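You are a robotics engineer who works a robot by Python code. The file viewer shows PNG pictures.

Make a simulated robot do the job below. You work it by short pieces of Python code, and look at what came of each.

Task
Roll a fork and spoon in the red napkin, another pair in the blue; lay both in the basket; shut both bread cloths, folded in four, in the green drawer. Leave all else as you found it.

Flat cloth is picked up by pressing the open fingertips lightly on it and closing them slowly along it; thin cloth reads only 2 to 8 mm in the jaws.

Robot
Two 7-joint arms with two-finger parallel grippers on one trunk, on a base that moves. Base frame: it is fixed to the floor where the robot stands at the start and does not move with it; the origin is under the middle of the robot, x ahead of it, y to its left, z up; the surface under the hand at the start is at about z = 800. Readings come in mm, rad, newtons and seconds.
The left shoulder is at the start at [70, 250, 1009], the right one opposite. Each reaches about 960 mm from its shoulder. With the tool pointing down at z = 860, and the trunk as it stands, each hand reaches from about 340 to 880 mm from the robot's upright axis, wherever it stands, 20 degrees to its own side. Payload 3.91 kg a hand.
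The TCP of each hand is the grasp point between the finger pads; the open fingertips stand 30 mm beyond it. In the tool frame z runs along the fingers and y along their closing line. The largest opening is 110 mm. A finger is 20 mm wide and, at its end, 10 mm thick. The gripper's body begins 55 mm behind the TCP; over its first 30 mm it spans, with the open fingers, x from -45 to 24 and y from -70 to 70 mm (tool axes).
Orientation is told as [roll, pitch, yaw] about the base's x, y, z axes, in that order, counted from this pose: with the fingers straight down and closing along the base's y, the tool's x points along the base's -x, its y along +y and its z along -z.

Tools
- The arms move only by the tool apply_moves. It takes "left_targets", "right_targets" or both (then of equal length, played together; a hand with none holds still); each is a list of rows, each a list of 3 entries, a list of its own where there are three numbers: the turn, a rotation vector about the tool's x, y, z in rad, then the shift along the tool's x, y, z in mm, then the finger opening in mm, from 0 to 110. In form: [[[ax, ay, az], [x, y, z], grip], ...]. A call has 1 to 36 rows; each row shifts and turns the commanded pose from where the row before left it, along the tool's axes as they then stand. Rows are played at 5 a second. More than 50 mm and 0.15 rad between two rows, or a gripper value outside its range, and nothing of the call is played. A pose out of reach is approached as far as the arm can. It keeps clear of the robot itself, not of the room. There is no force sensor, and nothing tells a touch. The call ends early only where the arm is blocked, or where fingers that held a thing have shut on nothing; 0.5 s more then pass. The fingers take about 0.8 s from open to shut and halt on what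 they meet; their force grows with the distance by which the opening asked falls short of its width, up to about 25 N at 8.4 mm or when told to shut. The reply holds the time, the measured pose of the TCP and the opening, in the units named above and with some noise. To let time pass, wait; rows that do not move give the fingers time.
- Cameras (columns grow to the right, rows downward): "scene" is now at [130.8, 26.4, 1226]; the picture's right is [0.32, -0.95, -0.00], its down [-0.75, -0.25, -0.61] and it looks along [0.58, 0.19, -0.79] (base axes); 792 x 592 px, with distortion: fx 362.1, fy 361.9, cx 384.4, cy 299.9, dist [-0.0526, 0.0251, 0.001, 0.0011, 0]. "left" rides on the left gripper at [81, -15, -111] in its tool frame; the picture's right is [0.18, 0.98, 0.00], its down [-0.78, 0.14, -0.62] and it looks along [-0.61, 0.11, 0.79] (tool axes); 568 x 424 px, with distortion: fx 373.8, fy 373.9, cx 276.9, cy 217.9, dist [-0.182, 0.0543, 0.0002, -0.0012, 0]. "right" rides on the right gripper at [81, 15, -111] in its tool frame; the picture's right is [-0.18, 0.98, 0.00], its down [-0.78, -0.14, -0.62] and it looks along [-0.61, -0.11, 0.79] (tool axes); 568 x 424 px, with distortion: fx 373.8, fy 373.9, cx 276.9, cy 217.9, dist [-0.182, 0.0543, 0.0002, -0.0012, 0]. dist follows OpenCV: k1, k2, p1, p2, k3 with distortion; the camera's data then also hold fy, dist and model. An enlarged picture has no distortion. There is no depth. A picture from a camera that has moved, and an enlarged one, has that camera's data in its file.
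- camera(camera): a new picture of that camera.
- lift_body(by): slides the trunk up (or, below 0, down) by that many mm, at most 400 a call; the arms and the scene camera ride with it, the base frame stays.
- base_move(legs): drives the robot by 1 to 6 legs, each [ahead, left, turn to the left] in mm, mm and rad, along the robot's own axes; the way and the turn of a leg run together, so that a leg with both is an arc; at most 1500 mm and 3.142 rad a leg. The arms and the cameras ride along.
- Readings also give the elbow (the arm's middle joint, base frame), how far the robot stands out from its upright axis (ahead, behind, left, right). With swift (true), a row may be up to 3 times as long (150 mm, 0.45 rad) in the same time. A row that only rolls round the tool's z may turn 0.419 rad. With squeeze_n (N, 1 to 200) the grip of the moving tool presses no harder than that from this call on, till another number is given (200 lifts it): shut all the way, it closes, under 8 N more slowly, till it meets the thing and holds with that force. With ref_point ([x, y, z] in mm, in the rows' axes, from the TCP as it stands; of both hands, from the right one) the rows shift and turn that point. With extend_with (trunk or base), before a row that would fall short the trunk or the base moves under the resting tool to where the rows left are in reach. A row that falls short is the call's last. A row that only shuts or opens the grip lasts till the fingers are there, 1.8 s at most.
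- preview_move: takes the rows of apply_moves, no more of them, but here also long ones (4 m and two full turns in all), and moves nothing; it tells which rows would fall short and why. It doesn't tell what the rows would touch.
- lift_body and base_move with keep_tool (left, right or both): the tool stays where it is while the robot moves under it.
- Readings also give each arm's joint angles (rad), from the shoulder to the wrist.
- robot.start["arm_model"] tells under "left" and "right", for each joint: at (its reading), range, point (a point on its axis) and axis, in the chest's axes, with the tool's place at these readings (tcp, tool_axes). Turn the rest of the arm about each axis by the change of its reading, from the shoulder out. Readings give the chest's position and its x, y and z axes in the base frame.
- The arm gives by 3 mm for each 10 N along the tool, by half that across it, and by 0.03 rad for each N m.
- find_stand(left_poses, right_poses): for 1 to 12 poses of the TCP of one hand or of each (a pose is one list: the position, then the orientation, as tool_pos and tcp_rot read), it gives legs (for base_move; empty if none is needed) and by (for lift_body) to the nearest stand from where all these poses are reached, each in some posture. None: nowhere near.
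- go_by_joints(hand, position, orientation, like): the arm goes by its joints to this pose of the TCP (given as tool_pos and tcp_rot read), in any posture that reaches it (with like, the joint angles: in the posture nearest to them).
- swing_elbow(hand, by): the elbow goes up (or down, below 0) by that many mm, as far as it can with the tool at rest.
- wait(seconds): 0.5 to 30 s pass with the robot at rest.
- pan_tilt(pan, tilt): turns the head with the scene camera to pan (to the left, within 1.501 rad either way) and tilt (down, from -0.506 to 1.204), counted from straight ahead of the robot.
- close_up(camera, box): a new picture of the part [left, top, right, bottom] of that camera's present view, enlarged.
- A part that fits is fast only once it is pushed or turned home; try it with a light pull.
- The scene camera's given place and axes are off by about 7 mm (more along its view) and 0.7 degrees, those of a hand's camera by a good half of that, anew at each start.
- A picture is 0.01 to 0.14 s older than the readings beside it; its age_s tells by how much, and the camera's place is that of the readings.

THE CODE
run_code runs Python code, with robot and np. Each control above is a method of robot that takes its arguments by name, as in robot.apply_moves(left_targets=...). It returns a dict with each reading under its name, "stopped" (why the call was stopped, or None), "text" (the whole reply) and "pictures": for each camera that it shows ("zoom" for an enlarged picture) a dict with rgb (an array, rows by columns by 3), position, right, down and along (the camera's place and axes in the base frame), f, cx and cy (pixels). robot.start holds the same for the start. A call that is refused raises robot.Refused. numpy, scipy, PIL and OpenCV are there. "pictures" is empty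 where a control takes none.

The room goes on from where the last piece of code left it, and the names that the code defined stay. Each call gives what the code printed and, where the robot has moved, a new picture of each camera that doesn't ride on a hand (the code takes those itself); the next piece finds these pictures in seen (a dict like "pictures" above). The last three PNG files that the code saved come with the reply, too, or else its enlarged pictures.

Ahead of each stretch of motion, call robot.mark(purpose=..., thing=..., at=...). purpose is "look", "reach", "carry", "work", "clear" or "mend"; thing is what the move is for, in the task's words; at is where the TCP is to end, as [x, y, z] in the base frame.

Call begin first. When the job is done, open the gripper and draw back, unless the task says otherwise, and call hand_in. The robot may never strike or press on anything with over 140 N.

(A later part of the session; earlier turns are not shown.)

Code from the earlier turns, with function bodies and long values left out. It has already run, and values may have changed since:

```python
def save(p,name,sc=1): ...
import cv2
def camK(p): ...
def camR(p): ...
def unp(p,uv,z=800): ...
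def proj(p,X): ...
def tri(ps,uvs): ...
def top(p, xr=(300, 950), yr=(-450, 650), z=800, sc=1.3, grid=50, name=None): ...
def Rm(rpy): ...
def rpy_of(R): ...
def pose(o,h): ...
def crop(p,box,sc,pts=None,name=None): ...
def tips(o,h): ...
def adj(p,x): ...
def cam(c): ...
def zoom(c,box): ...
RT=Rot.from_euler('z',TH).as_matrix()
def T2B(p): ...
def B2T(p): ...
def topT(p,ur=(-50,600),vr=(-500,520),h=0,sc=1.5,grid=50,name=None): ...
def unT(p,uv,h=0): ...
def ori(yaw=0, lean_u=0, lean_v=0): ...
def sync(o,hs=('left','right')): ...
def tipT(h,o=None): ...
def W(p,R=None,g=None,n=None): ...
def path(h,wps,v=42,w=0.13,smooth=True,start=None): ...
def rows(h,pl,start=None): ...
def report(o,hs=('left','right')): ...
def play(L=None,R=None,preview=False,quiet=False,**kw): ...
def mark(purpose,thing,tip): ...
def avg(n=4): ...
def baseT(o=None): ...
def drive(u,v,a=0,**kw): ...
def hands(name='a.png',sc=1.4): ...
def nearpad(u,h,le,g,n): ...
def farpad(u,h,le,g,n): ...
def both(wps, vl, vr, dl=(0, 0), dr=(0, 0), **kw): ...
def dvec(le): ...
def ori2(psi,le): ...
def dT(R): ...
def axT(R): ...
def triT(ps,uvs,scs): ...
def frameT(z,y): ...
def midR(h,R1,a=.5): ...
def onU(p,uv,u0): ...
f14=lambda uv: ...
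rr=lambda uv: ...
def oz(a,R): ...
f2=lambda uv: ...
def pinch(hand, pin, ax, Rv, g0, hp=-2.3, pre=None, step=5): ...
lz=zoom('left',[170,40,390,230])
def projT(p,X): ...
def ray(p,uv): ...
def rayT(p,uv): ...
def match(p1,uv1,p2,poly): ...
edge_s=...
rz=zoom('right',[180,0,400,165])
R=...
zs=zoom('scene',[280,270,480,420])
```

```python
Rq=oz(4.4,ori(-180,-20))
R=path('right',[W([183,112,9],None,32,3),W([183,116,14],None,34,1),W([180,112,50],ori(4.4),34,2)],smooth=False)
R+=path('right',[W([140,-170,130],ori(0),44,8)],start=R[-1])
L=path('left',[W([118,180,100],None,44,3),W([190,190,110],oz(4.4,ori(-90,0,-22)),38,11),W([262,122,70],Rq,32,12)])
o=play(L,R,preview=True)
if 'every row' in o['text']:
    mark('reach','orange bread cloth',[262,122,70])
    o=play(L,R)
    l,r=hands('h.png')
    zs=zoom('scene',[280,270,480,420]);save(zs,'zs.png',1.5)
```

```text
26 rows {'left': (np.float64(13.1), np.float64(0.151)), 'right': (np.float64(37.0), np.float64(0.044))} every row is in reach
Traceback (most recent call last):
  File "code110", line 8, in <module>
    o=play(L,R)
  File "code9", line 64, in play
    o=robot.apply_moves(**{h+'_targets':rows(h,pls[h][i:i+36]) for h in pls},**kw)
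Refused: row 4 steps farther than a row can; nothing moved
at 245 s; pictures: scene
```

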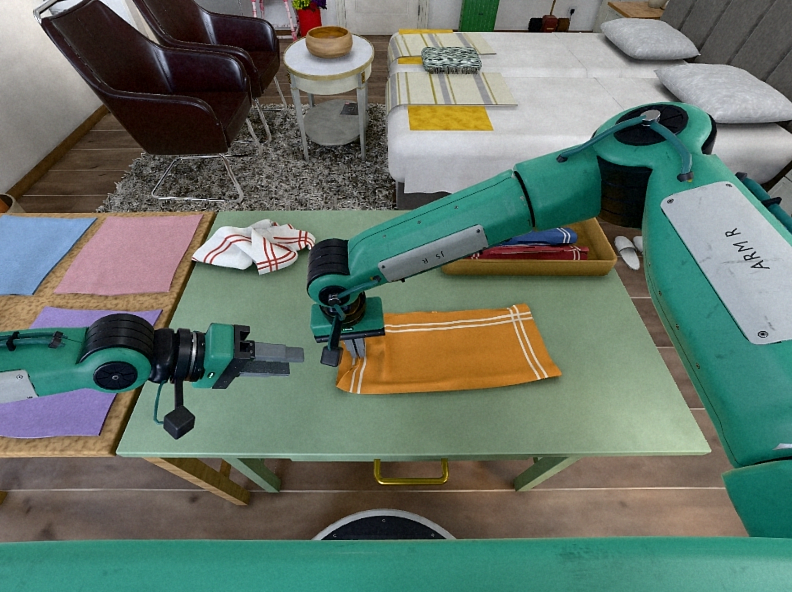

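```python
L=path('left',[W([180,215,115],oz(4.4,ori(-90,0,-22)),38,13),W([262,122,70],Rq,32,12)])
o=play(L,R,preview=True)
if 'every row' in o['text']:
    mark('reach','orange bread cloth',[262,122,70])
    o=play(L,R)
    l,r=hands('h.png')
    zs=zoom('scene',[280,270,480,420]);save(zs,'zs.png',1.5)
```

```text
25 rows {'left': (np.float64(17.1), np.float64(0.131)), 'right': (np.float64(37.0), np.float64(0.044))} every row is in reach
left tip [261.3 121.8  70.6] err [-0.7 -0.2  0.6] rerr [-0.     0.002  0.004] w 31.7 q [1.56, 0.42, -1.79, 1.55, 1.89, -1.48, -1.98]
right tip [ 141.5 -170.4  130.5] err [ 1.5 -0.4  0.5] rerr [-0.003  0.002  0.001] w 44.2 q [1.93, 0.93, -2.04, 2.3, -1.53, 1.31, -1.82]
t 251.0 stopped None
at 251 s; pictures: scene, h.png, zs.png
```

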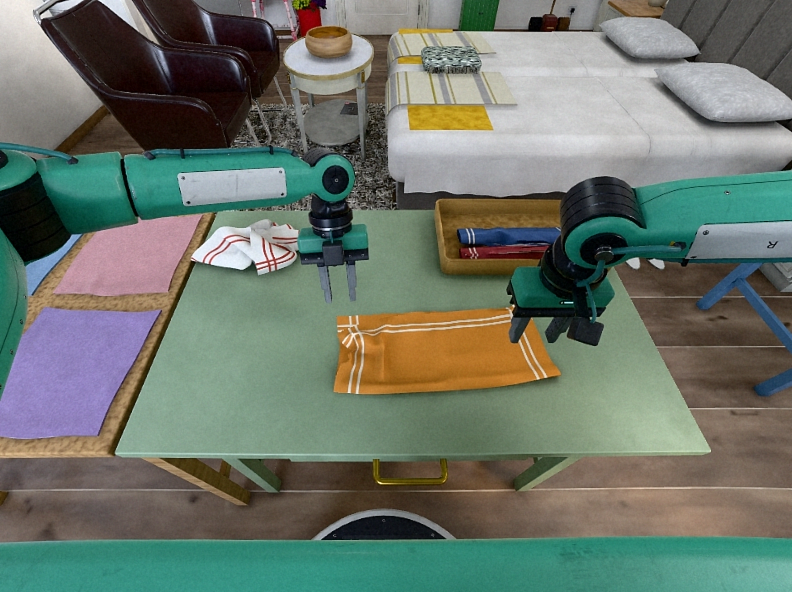

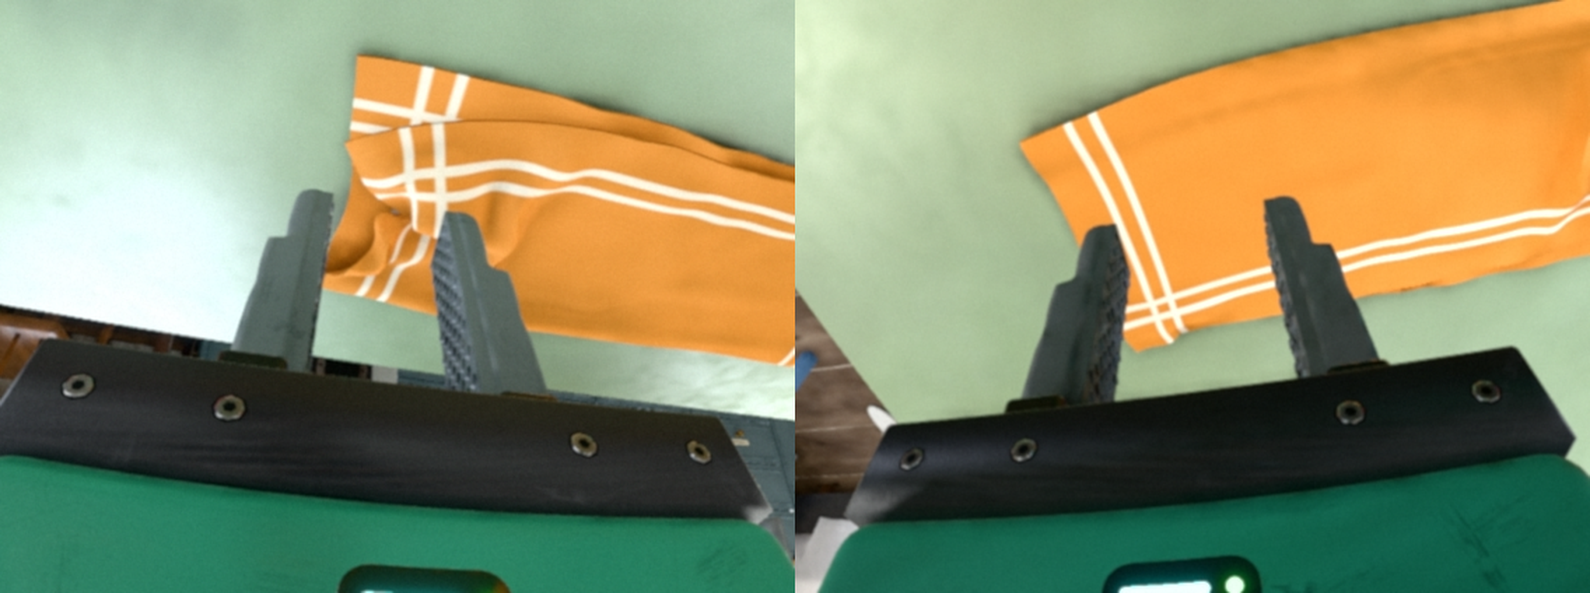

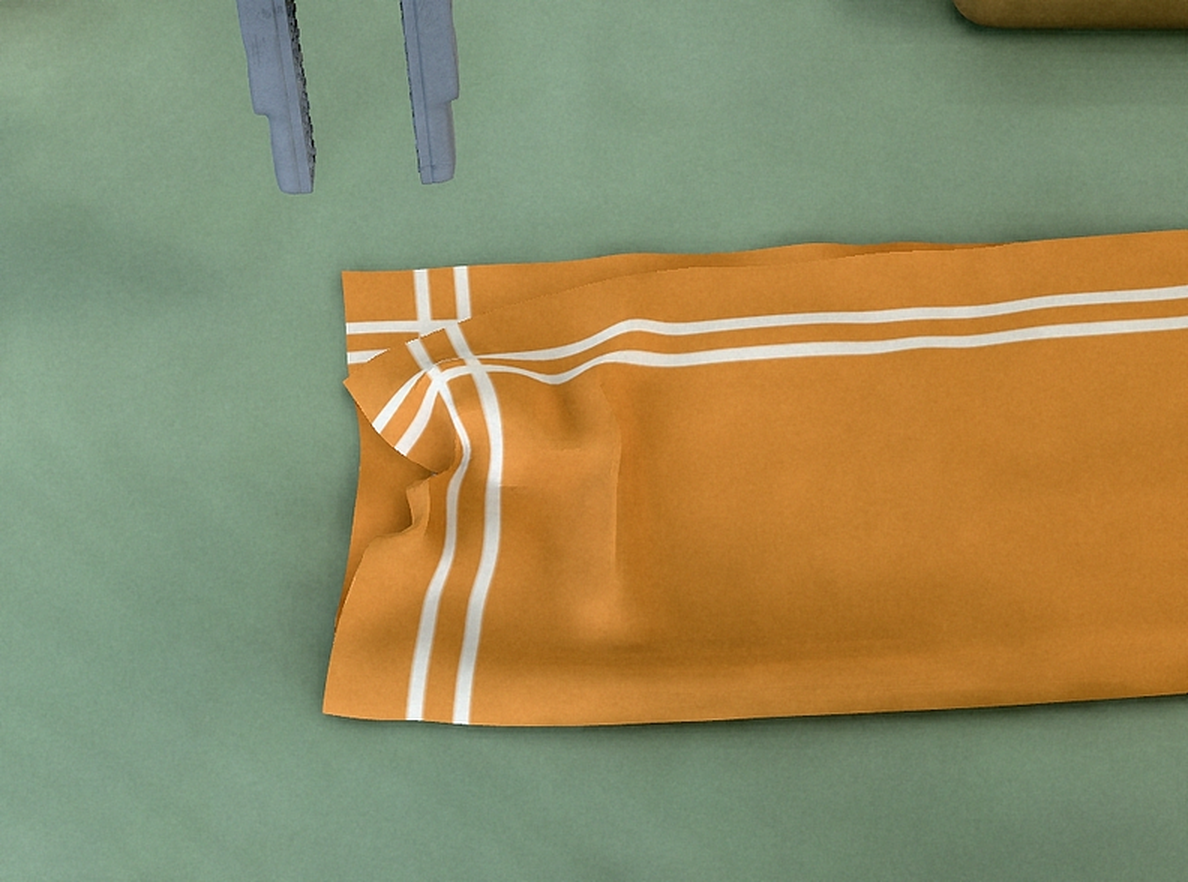

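```python
lz=zoom('left',[220,20,480,215]);save(lz,'lz.png',2)
for n,a,b in [('D',(345,144),(343,383)),('s1',(404,129),(411,342)),('s2',(438,124),(452,323)),('C',(357,56),(342,271)),('c1',(427,67),(420,269)),('x',(409,176),(433,372)),('e1',(368,182),(377,428))]:
    print(n,triT([l,zs],[a,b],[1.4,1.5]))
top_s=np.array([(343,383),(411,342),(470,318),(560,292),(640,274),(720,266),(830,260)])/1.5
for uv in [(480,120),(520,121),(560,125),(600,131),(660,144)]: print(uv,match(l,f14(uv),zs,top_s))
for uv in [(357,56),(427,67),(520,86),(600,108),(352,100),(349,135)]: print('low',uv,unT(l,f14(uv),1).round(1))
```

```text
D (array([226.7, 136. ,  -2.4]), array([0.7, 0.7]))
s1 (array([242.5, 114.2,  -1.5]), array([0.9, 0.9]))
s2 (array([249.7, 101.3,  -0.9]), array([0.4, 0.4]))
C (array([270.9, 139.7,  -0.7]), array([0.8, 0.8]))
c1 (array([272.8, 113.5,  -2.1]), array([0.6, 0.6]))
x (array([225.2, 106.1,   6.6]), array([0.2, 0.2]))
e1 (array([208.7, 122.5,  -0.9]), array([1.5, 1.5]))
(480, 120) [([256.0, 85.0, -2.0], 0.5)]
(520, 121) [([261.0, 70.0, -1.0], 0.7)]
(560, 125) [([265.0, 54.0, -1.0], 0.4)]
(600, 131) [([269.0, 38.0, 1.0], 0.5)]
(660, 144) [([272.0, 10.0, 1.0], 0.6)]
low (357, 56) [272.1 139.    1. ]
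low (427, 67) [274.8 113.4   1. ]
low (520, 86) [277.8  77.8   1. ]
low (600, 108) [279.3  44.    1. ]
low (352, 100) [252.6 136.9   1. ]
low (349, 135) [235.1 134.7   1. ]
at 251 s; pictures: lz.png
```

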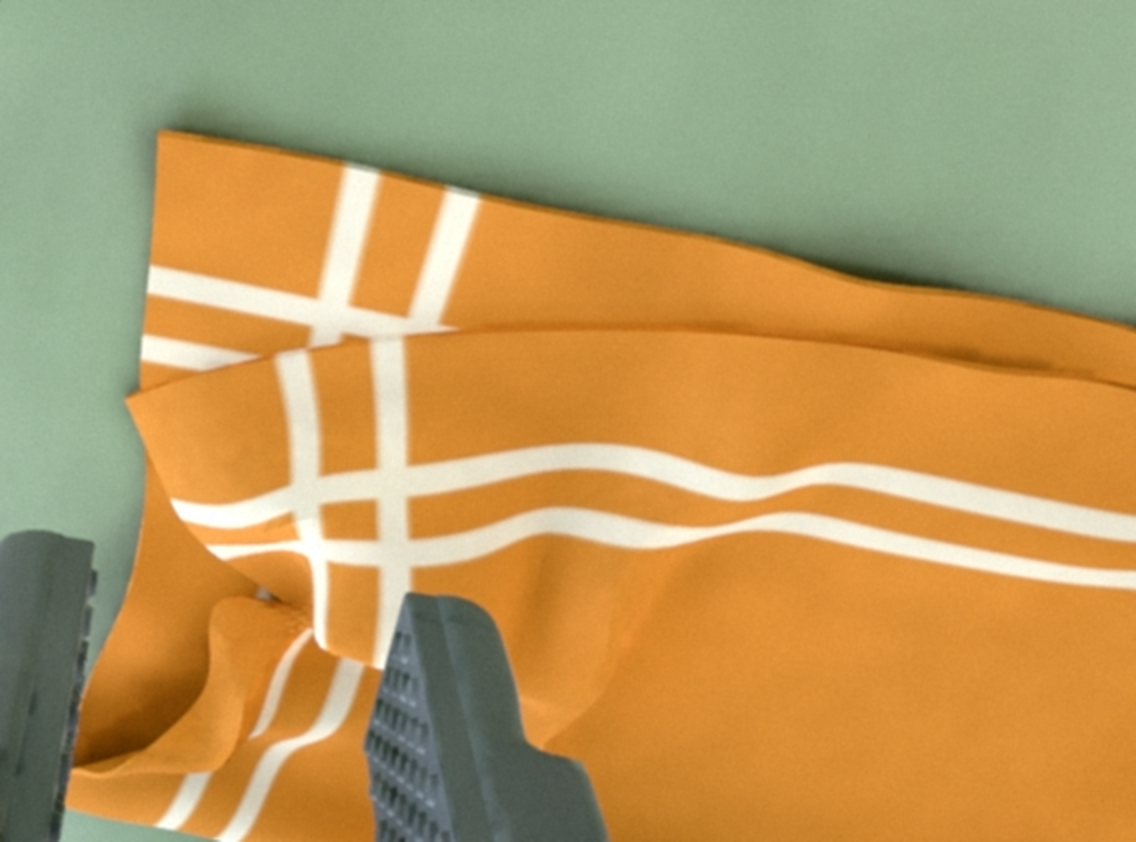

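```python
Dd=unT(lz,f2((126,400)),3.3)[:2];s2=unT(lz,f2((387,337)),3.3)[:2];Cc=unT(lz,f2((160,131)),1.5)[:2];c2=unT(lz,f2((464,193)),1.5)[:2]
print(Dd,s2,Cc,c2)
e1=(s2-Dd)/np.linalg.norm(s2-Dd);e2=np.array([e1[1],-e1[0]]);E1=(c2-Cc)/np.linalg.norm(c2-Cc);E2=np.array([E1[1],-E1[0]])
a0=np.degrees(np.arctan2(e1[0],-e1[1]));a1=np.degrees(np.arctan2(E1[0],-E1[1]));print(a0,a1,e2,E2)
p0=Dd+21*e1+3*e2+[0.7,0.2];p1=Cc+9*E2+21*E1+3*E2+[0.7,0.2];print(p0,p1)
L=path('left',[W([*p0,20],oz(a0,ori(-180)),30,5),W([*p0,-1.5],None,30,3),W(None,None,30,1),W([*p1,-1.5],oz(a1,ori(-180)),30,6)],smooth=False)
o=play(L,None,preview=True)
if 'every row' in o['text']:
    mark('mend','orange bread cloth',[*p1,0])
    o=play(L,None)
    lz=zoom('left',[170,100,430,295]);save(lz,'lz.png',2)
    zs=zoom('scene',[280,270,480,420]);save(zs,'zs.png',1.5)
```

```text
[232.00099584 135.47405662] [253.58919647 102.30223248] [273.12806896 138.76673423] [275.87266249  99.61537662]
33.05605104273835 4.009995944499294 [-0.83813736 -0.54545922] [-0.99755187 -0.06993051]
[241.64122748 116.43679438] [263.32598728 117.17897894]
15 rows {'left': (np.float64(11.8), np.float64(0.122))} every row is in reach
left tip [261.5 116.8   1.2] err [-1.8 -0.4  2.7] rerr [-0.001  0.003  0.007] w 27.8 q [1.57, 0.42, -1.96, 1.74, 1.5, -1.19, -1.73]
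t 254.5 stopped None
at 254 s; pictures: scene, lz.png, zs.png
```

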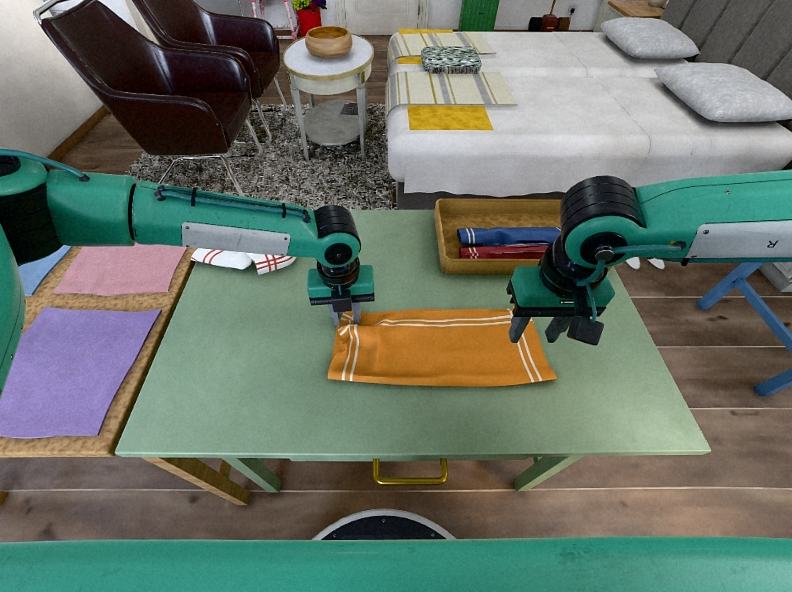

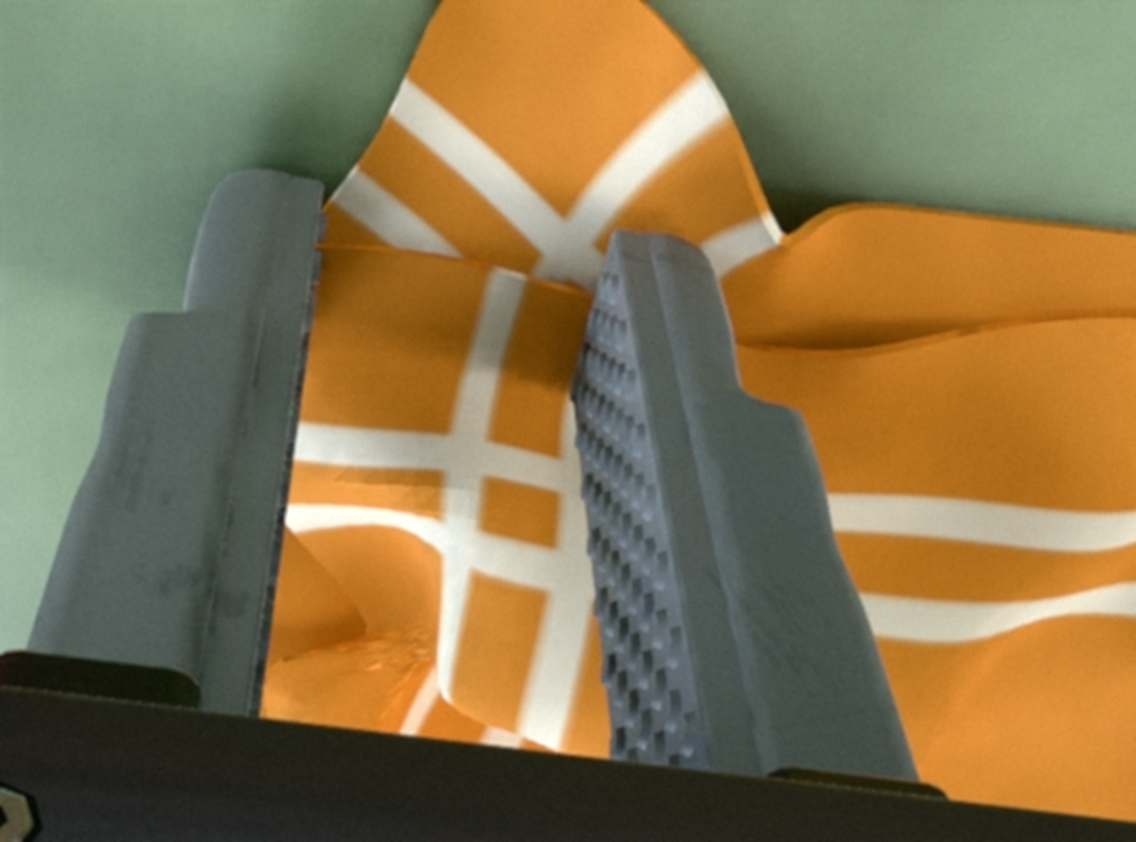

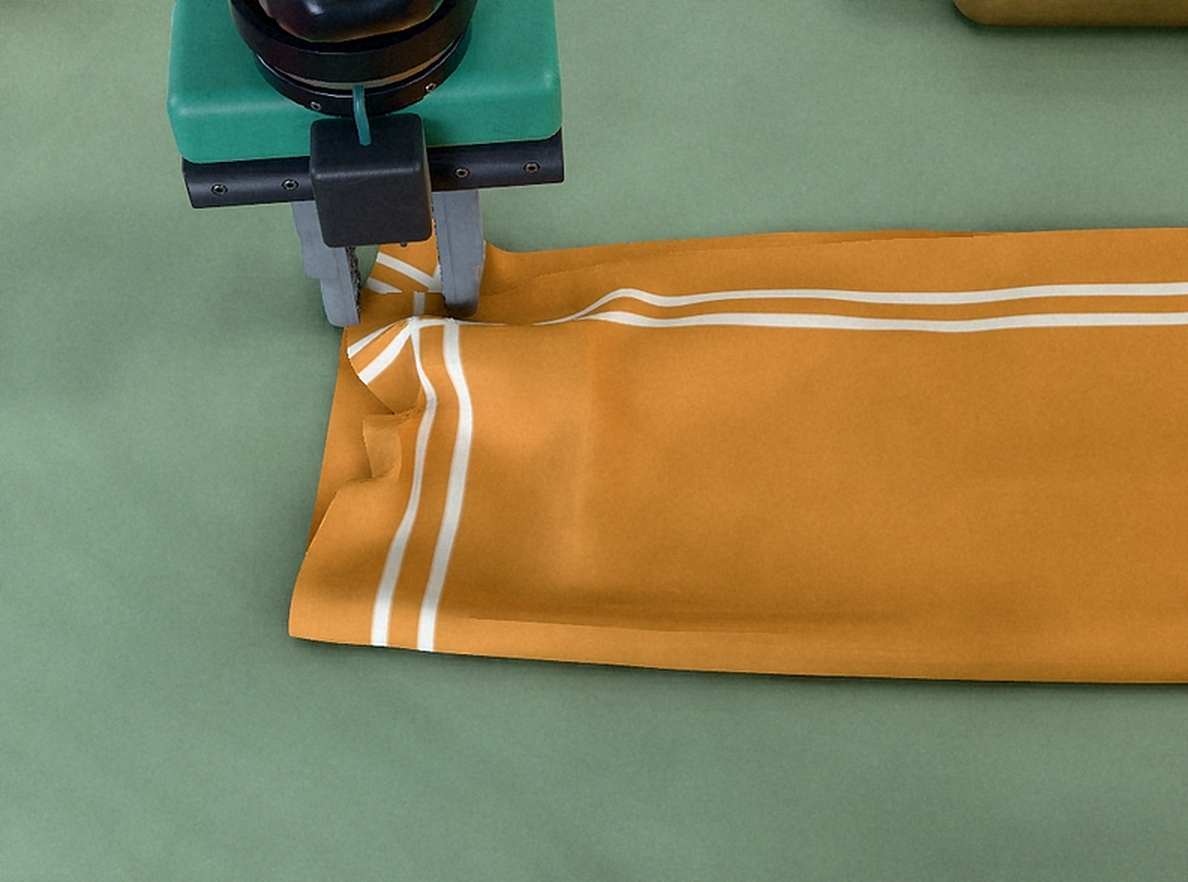

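```python
z1=zoom('scene',[315,305,405,372]);save(z1,'z1.png',1.5)
z2=zoom('left',[210,190,330,280]);save(z2,'z2.png',2)
```

```text
at 254 s; pictures: z1.png, z2.png
```

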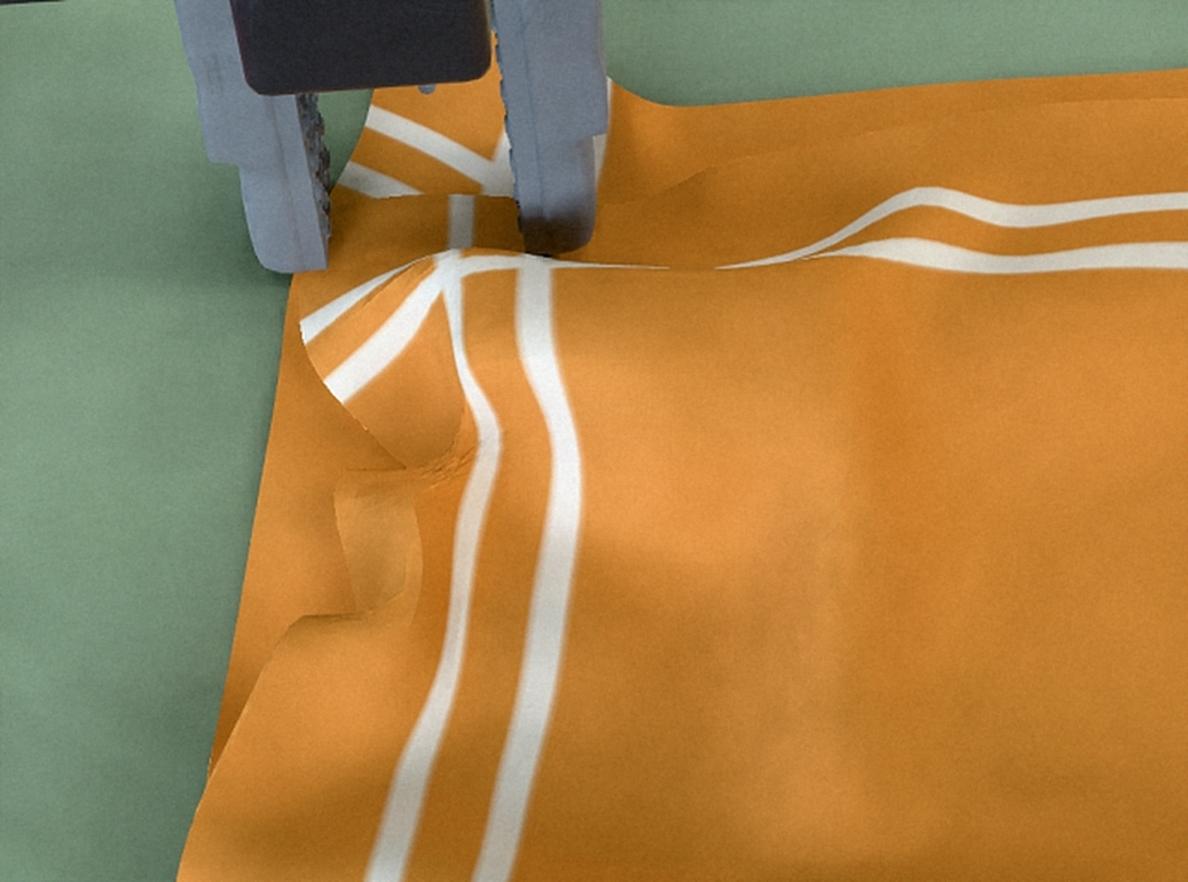

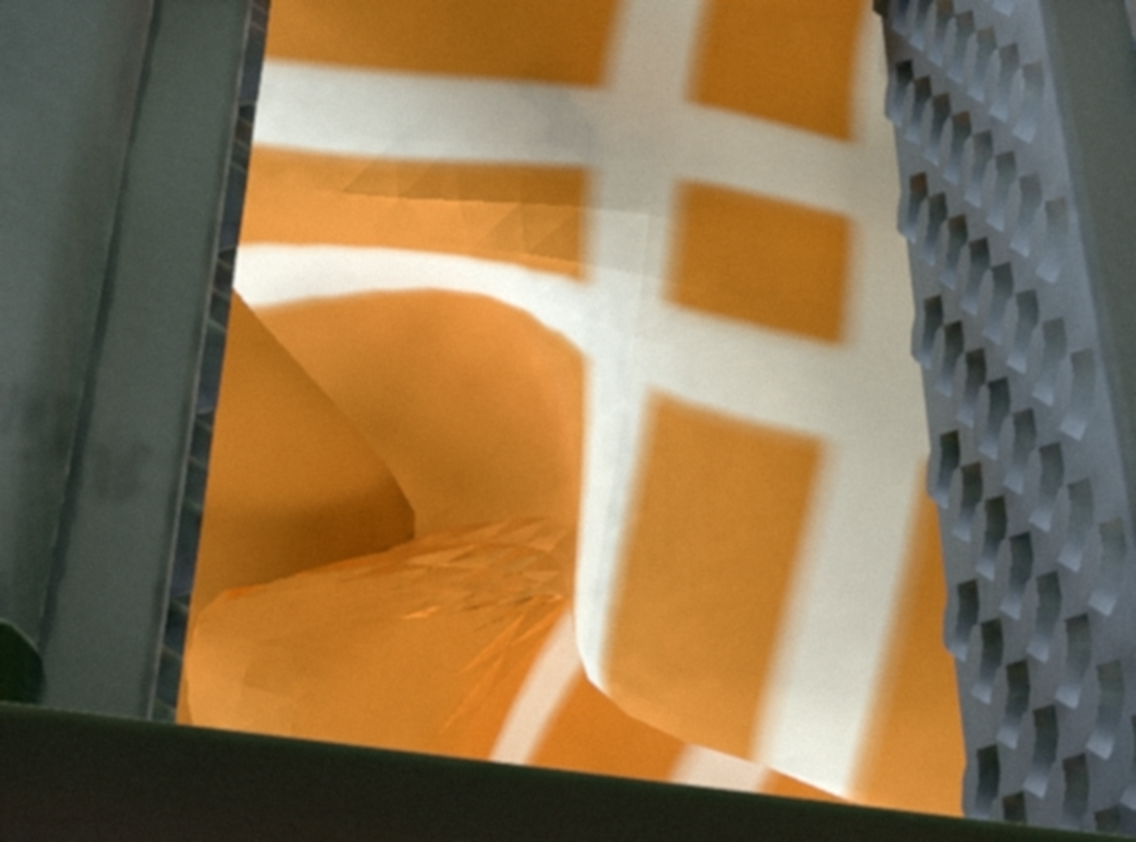

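```python
for uv in [(290,636),(300,575),(312,545),(340,485),(400,413),(378,647),(380,560),(345,327)]: print(uv,unT(zs,np.array(uv)/1.5,4).round(1))
Rp=ori(0,35)
R=path('right',[W([140,20,85],ori(0,20),15,6),W([168,126,25],Rp,0,5)])
o=play(None,R,preview=True)
```

```text
(290, 636) [132.  143.7   4. ]
(300, 575) [152.3 142.7   4. ]
(312, 545) [162.6 140.    4. ]
(340, 485) [183.8 133.1   4. ]
(400, 413) [210.3 116.    4. ]
(378, 647) [128.5 117.1   4. ]
(380, 560) [157.5 118.6   4. ]
(345, 327) [243.8 136.5   4. ]
11 rows {'right': (np.float64(37.0), np.float64(0.058))} every row is in reach
at 254 s; pictures: scene
```

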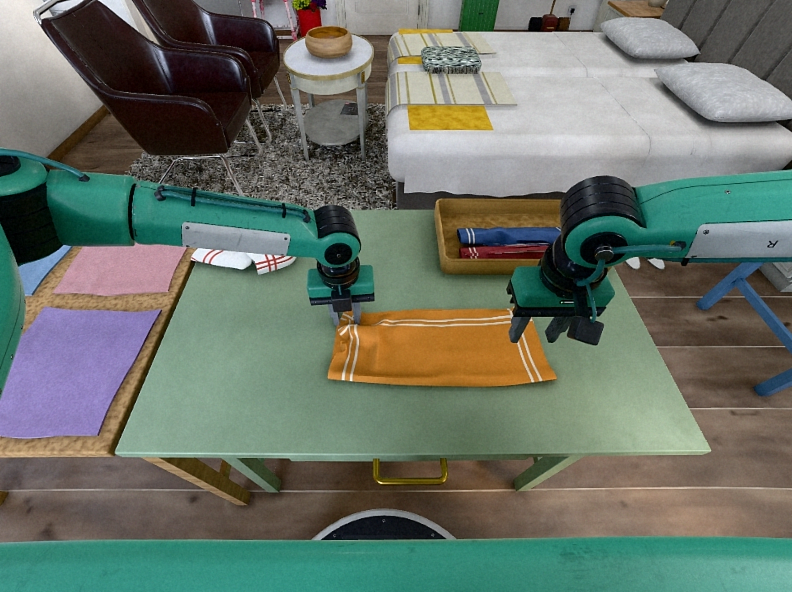

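```python
R=path('right',[W([140,20,85],ori(0,22),15,6),W([166,127,28],Rp,0,5),W([170,128,3],Rp,0,3)])
mark('mend','orange bread cloth',[170,128,3])
o=play(None,R)
Rl=oz(a1,ori(-180,8))
L=path('left',[W([p1[0]+4,p1[1],-0.7],Rl,None,2),W([p1[0]+32,p1[1]+1,-0.7],None,None,6)],smooth=False)
mark('mend','orange bread cloth',[p1[0]+32,p1[1],0])
o=play(L,None)
report(o)
lz=zoom('left',[170,100,430,295]);save(lz,'lz.png',2)
rz=zoom('right',[150,60,450,285]);save(rz,'rz.png',2)
```

```text
right tip [171.  128.1   7.5] err [1.  0.1 4.5] rerr [-0.001 -0.009  0.004] w 0.0 q [1.6, -0.06, -2.11, 2.0, -2.32, 1.44, -0.87]
t 257.9 stopped None
left tip [292.9 118.7   2.5] err [-2.4  0.6  3.2] rerr [-0.002 -0.001 -0.001] w 29.8 q [1.6, 0.41, -1.99, 1.74, 1.37, -1.14, -1.67]
t 260.2 stopped None
left tip [292.9 118.7   2.5] err [-2.4  0.6  3.2] rerr [-0.002 -0.001 -0.001] w 29.8 q [1.6, 0.41, -1.99, 1.74, 1.37, -1.14, -1.67]
right tip [171.1 128.2   7.5] err [1.1 0.2 4.5] rerr [-0.    -0.01   0.004] w 0.0 q [1.6, -0.06, -2.11, 2.0, -2.32, 1.44, -0.87]
t 260.2 stopped None
at 260 s; pictures: scene, lz.png, rz.png
```

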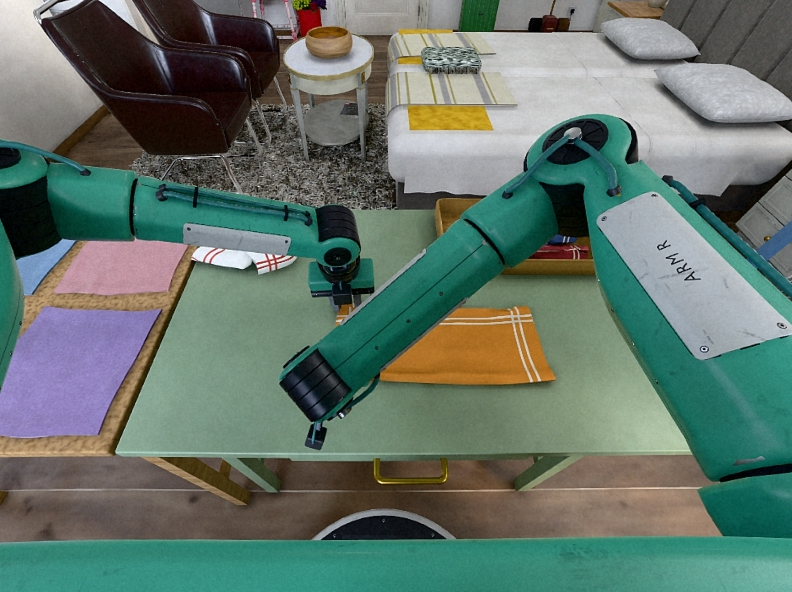

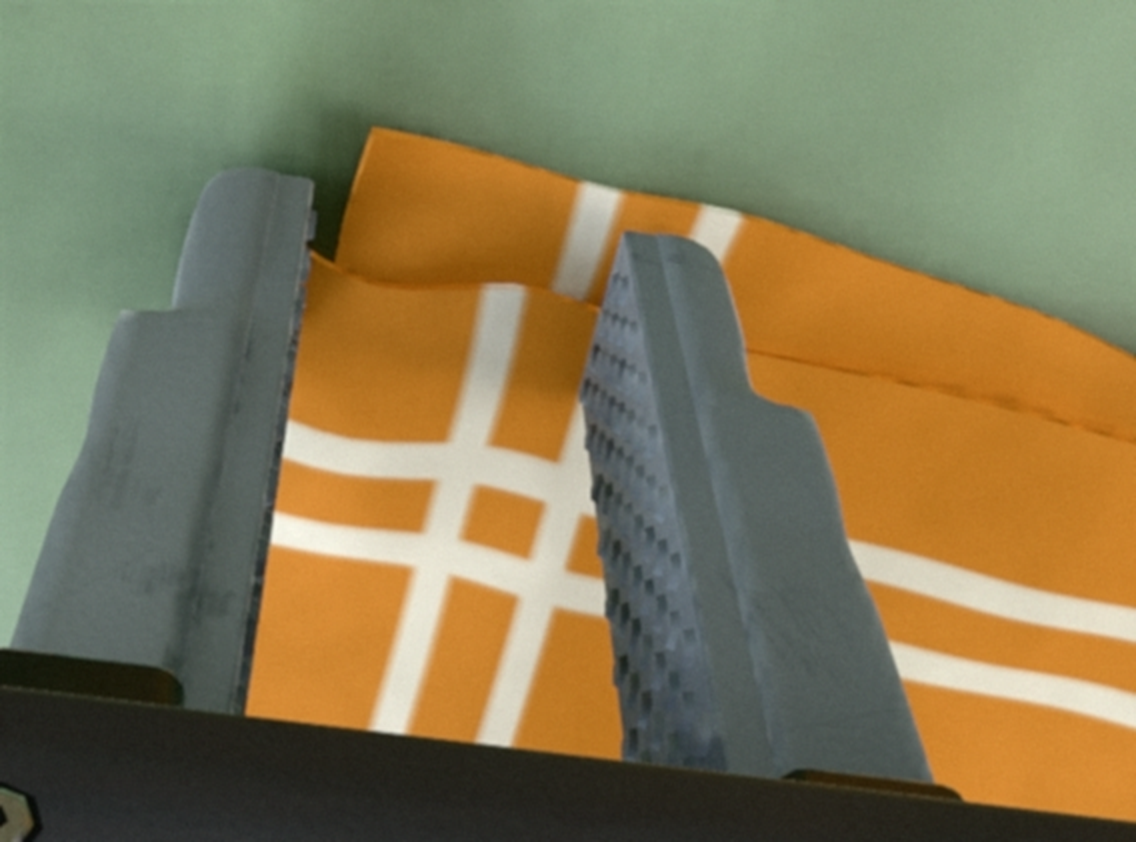

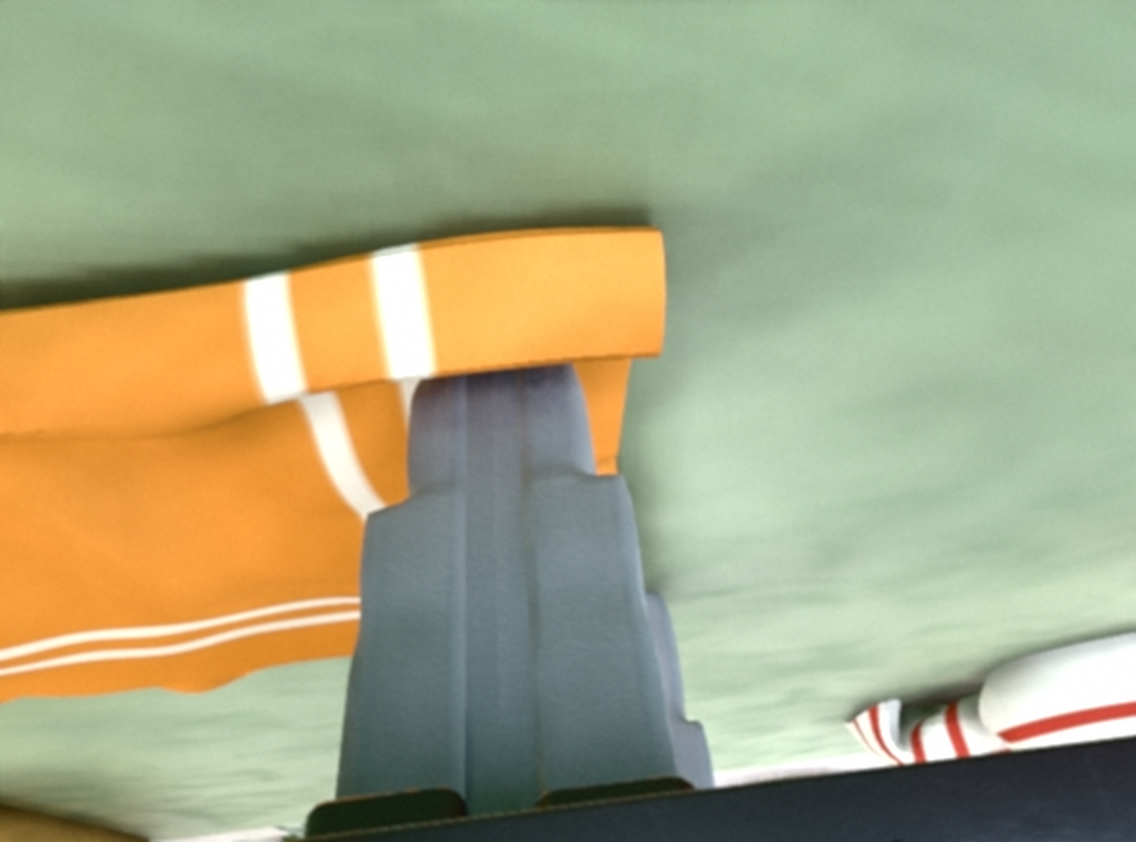

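```python
q=np.array([p1[0]+39,p1[1]+1.3]);axl=np.array([-np.sin(np.radians(a1)),np.cos(np.radians(a1))])
Rl0=oz(a1,ori(-180,0))
L=path('left',[W([*q,-1.7],Rl0,None,2),W(None,None,None,2)]+[W([*(q-axl*(30-g)/2),-1.9],None,g,1) for g in (25,20,15,10,5,0)]+[W(None,None,0,2)],smooth=False)
R=path('right',[W(None,None,None,2),W([160,125,45],None,10,2),W([110,-130,150],ori(0,15),44,8)])
mark('reach','orange bread cloth',[*(q-axl*15),0])
o=play(L,R)
pin=np.array([*(q-axl*15),0])
L=path('left',[W(pin+[-4,-6,60],None,0,3)])
mark('carry','orange bread cloth',pin+[-4,-6,60])
o=play(L,None)
l=cam('left');save(l,'l.png',2)
zs=zoom('scene',[280,250,480,400]);save(zs,'zs.png',1.5)
```

```text
left tip [302.3 103.6   1.6] err [-1.1  0.1  3.5] rerr [-0.001 -0.     0.004] w 1.6 q [1.58, 0.35, -1.96, 1.6, 1.56, -1.18, -1.82]
right tip [ 114.5 -119.2  147. ] err [ 4.5 10.8 -3. ] rerr [-0.001 -0.008 -0.001] w 44.2 q [1.97, 0.79, -2.02, 2.52, -1.82, 1.29, -1.4]
t 263.7 stopped None
left tip [297.4  97.7  61.2] err [-2.   0.1  1.2] rerr [ 0.    -0.002  0.007] w 1.6 q [1.65, 0.37, -1.9, 1.66, 1.62, -1.26, -1.8]
t 264.7 stopped None
at 265 s; pictures: scene, l.png, zs.png
```

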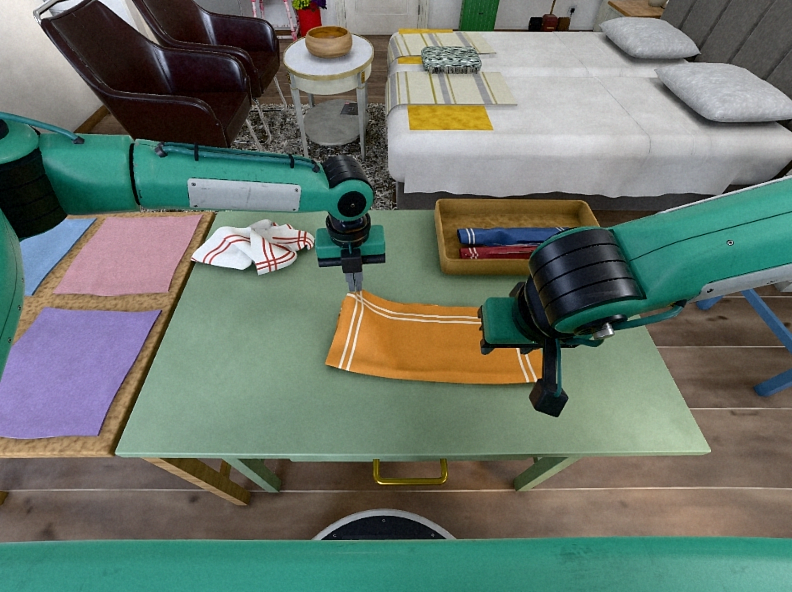

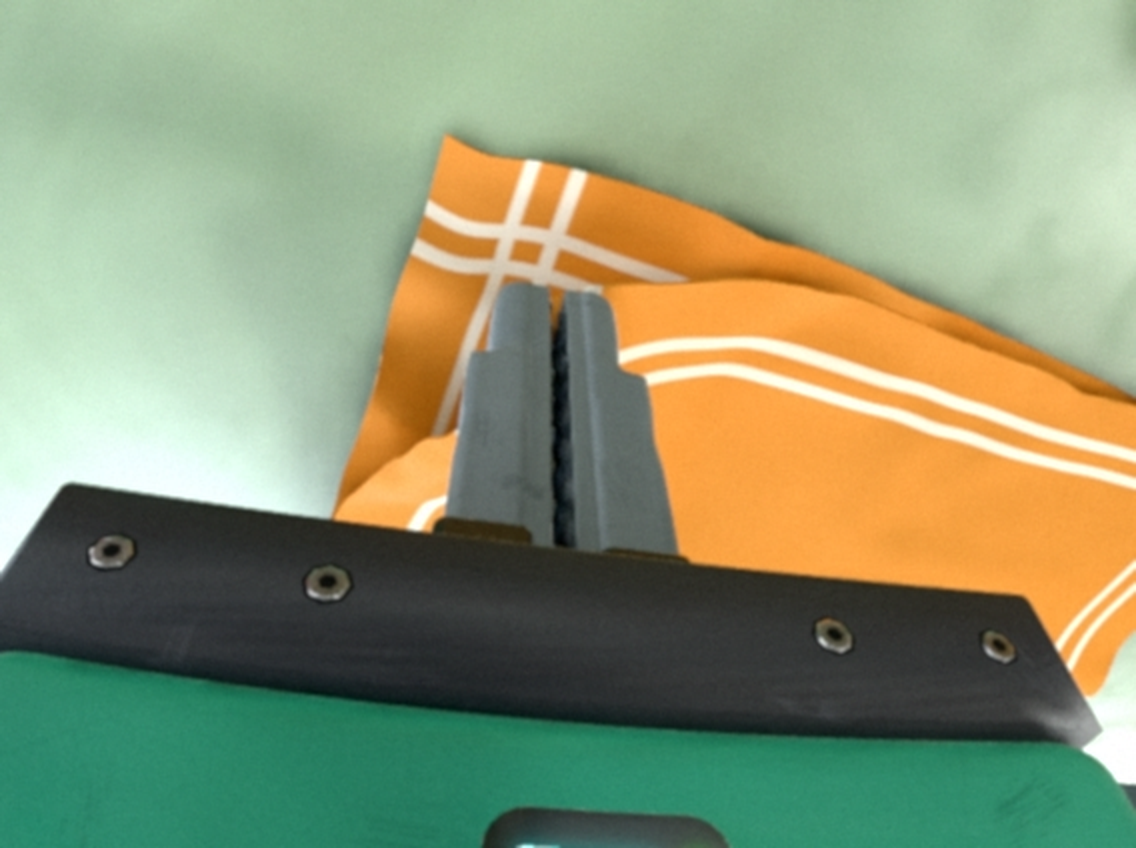

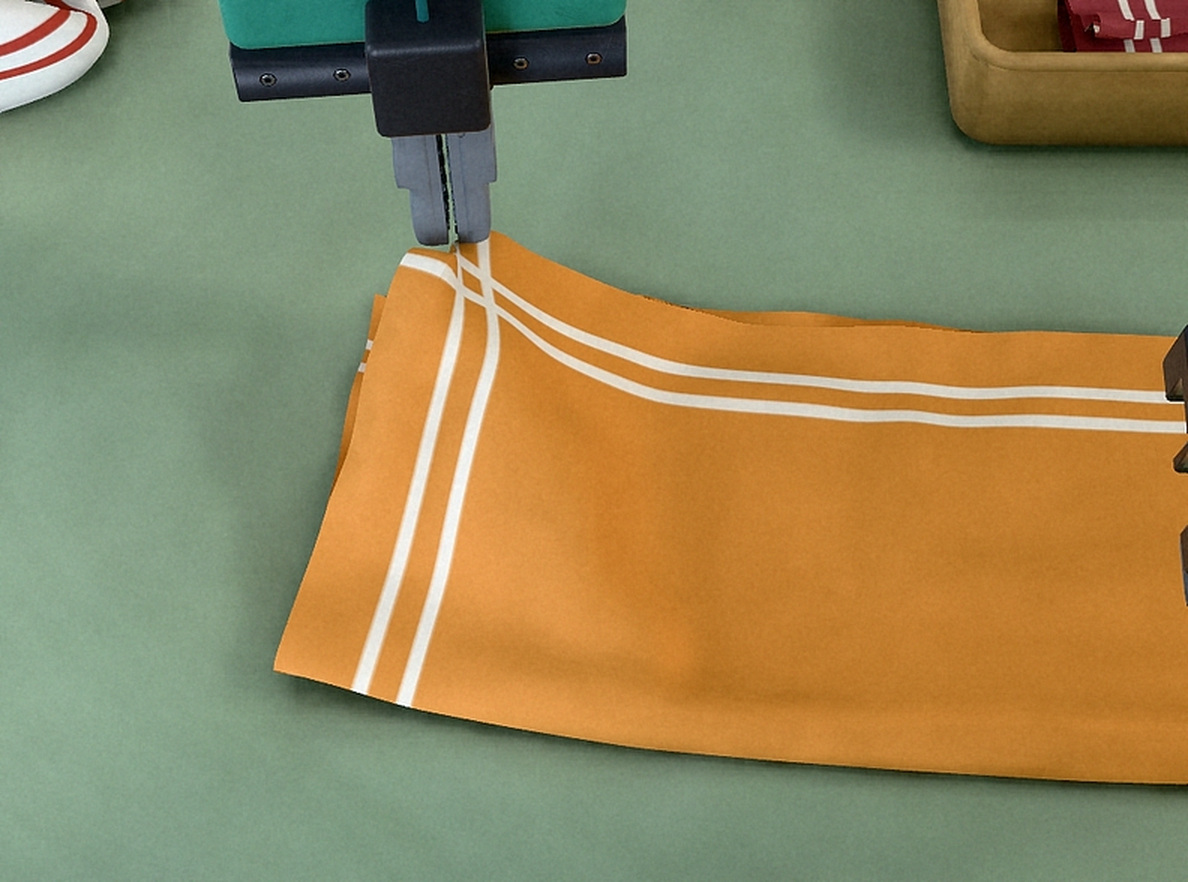

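```python
L=path('left',[W(pin+[2,0,8],None,0,3),W(pin+[1,13,8],None,28,3),W(pin+[1,15,14],None,30,1),W(pin+[-5,18,60],None,30,2)],smooth=False)
R=path('right',[W([205,-200,45],ori(-90),60,13)])
mark('mend','orange bread cloth',[205,-200,45])
o=play(L,R)
l,r=hands('h.png')
s=cam('scene');topT(s,ur=(-100,450),vr=(-520,250),sc=1.5,name='t.png');
```

```text
left tip [296.8 121.6  60.7] err [-1.6  0.1  0.7] rerr [0.002 0.005 0.007] w 28.2 q [1.66, 0.43, -1.91, 1.68, 1.62, -1.27, -1.83]
right tip [ 211.  -189.7   43.3] err [ 6.  10.3 -1.7] rerr [ 0.003 -0.005 -0.003] w 59.2 q [1.72, 0.89, -2.04, 2.07, -1.67, 1.21, -0.39]
t 268.1 stopped None
at 268 s; pictures: scene, h.png, t.png
```

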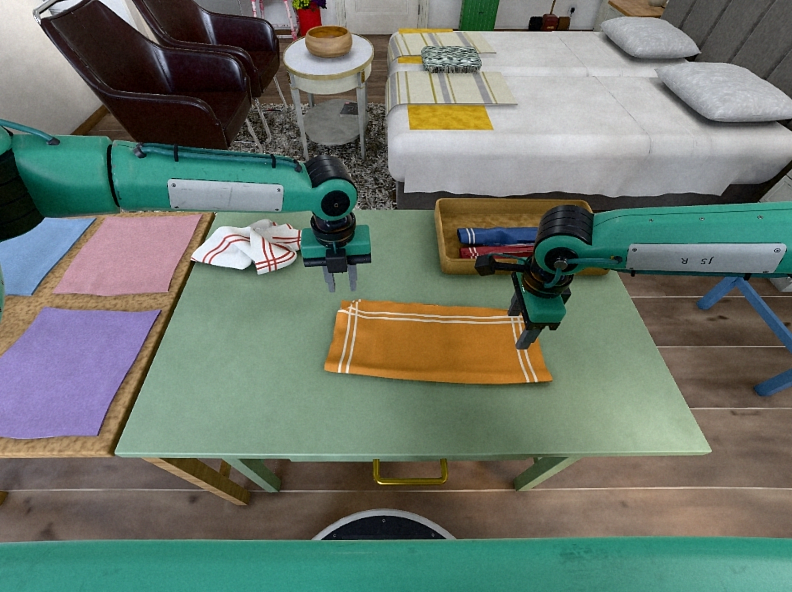

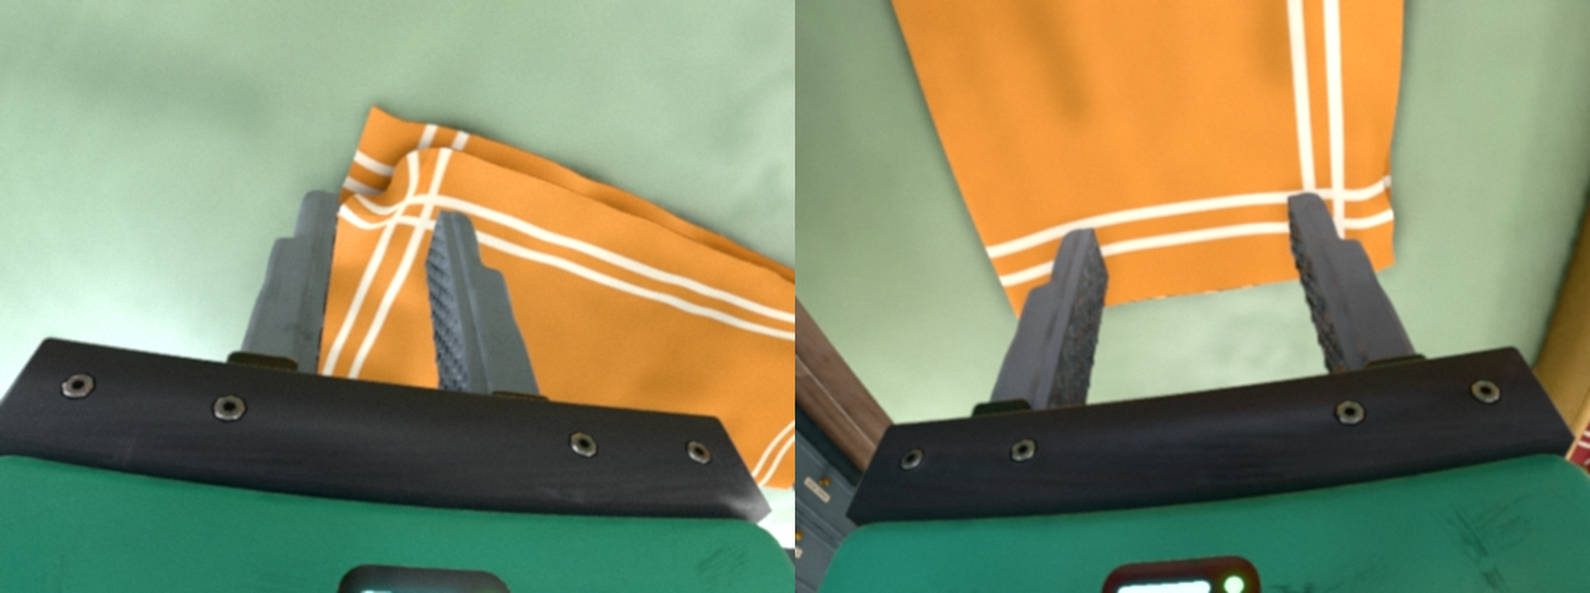

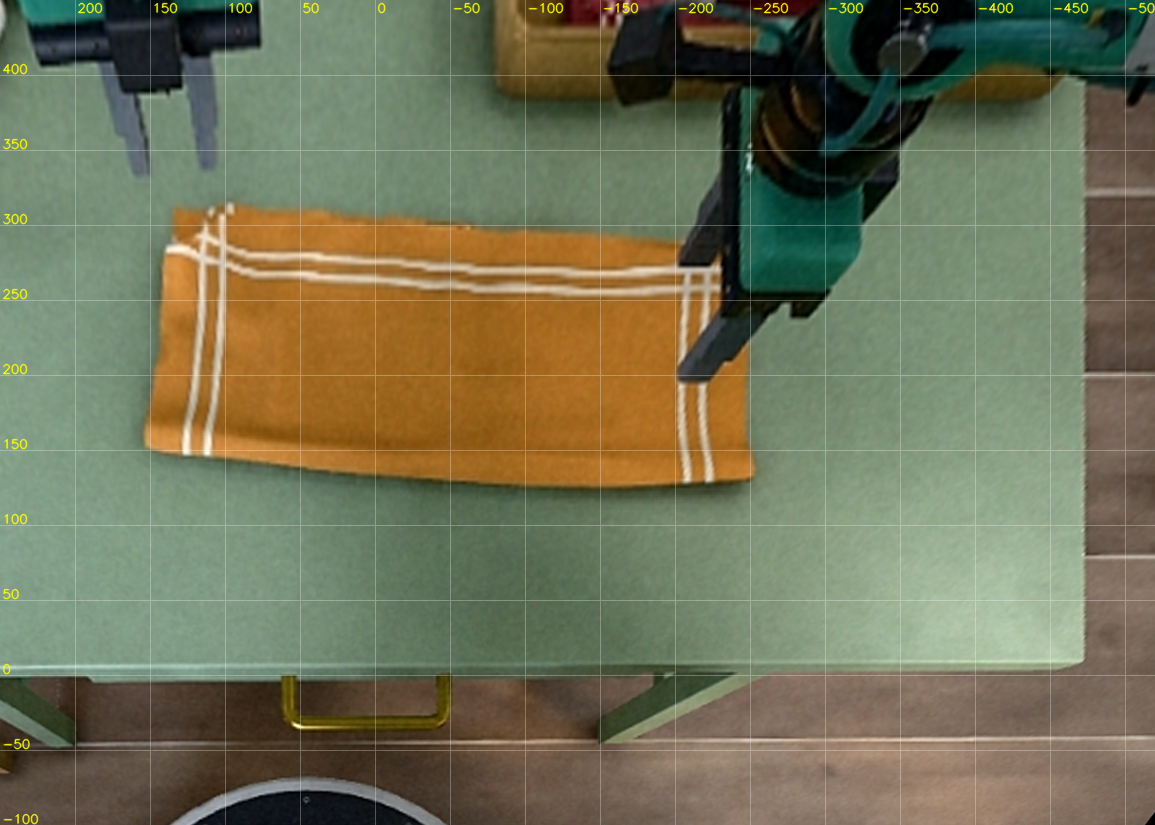

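```python
sync(o,['right'])
R=path('right',[W([210,-190,12],ori(-90),60,2),W([210,-190,-1.5],None,60,2),W(None,None,60,1)],smooth=False)
R+=path('right',[W([195,-240,-1.5],None,60,4),W([125,-446,-1.5],None,60,9)],start=R[-1])
L=path('left',[W([200,170,140],ori(-90),30,len(R))])
o=play(L,R,preview=True)
if 'every row' in o['text']:
    mark('work','orange bread cloth',[125,-446,0])
    o=play(L,R)
    l,r=hands('h.png')
    s=cam('scene');topT(s,ur=(-100,450),vr=(-620,150),sc=1.5,name='t.png');
```

```text
18 rows {'left': (np.float64(7.5), np.float64(0.083)), 'right': (np.float64(31.0), np.float64(0.003))} every row is in reach
left tip [198.2 169.7 141. ] err [-1.8 -0.3  1. ] rerr [ 0.    -0.003  0.005] w 28.2 q [1.86, 0.62, -1.92, 2.07, 1.69, -1.3, -0.17]
right tip [ 126.4 -444.4    2.1] err [1.4 1.6 3.6] rerr [-0.001 -0.003  0.005] w 59.2 q [1.7, 1.55, -2.12, 2.04, -1.77, 1.19, -1.05]
t 272.2 stopped None
at 272 s; pictures: scene, h.png, t.png
```

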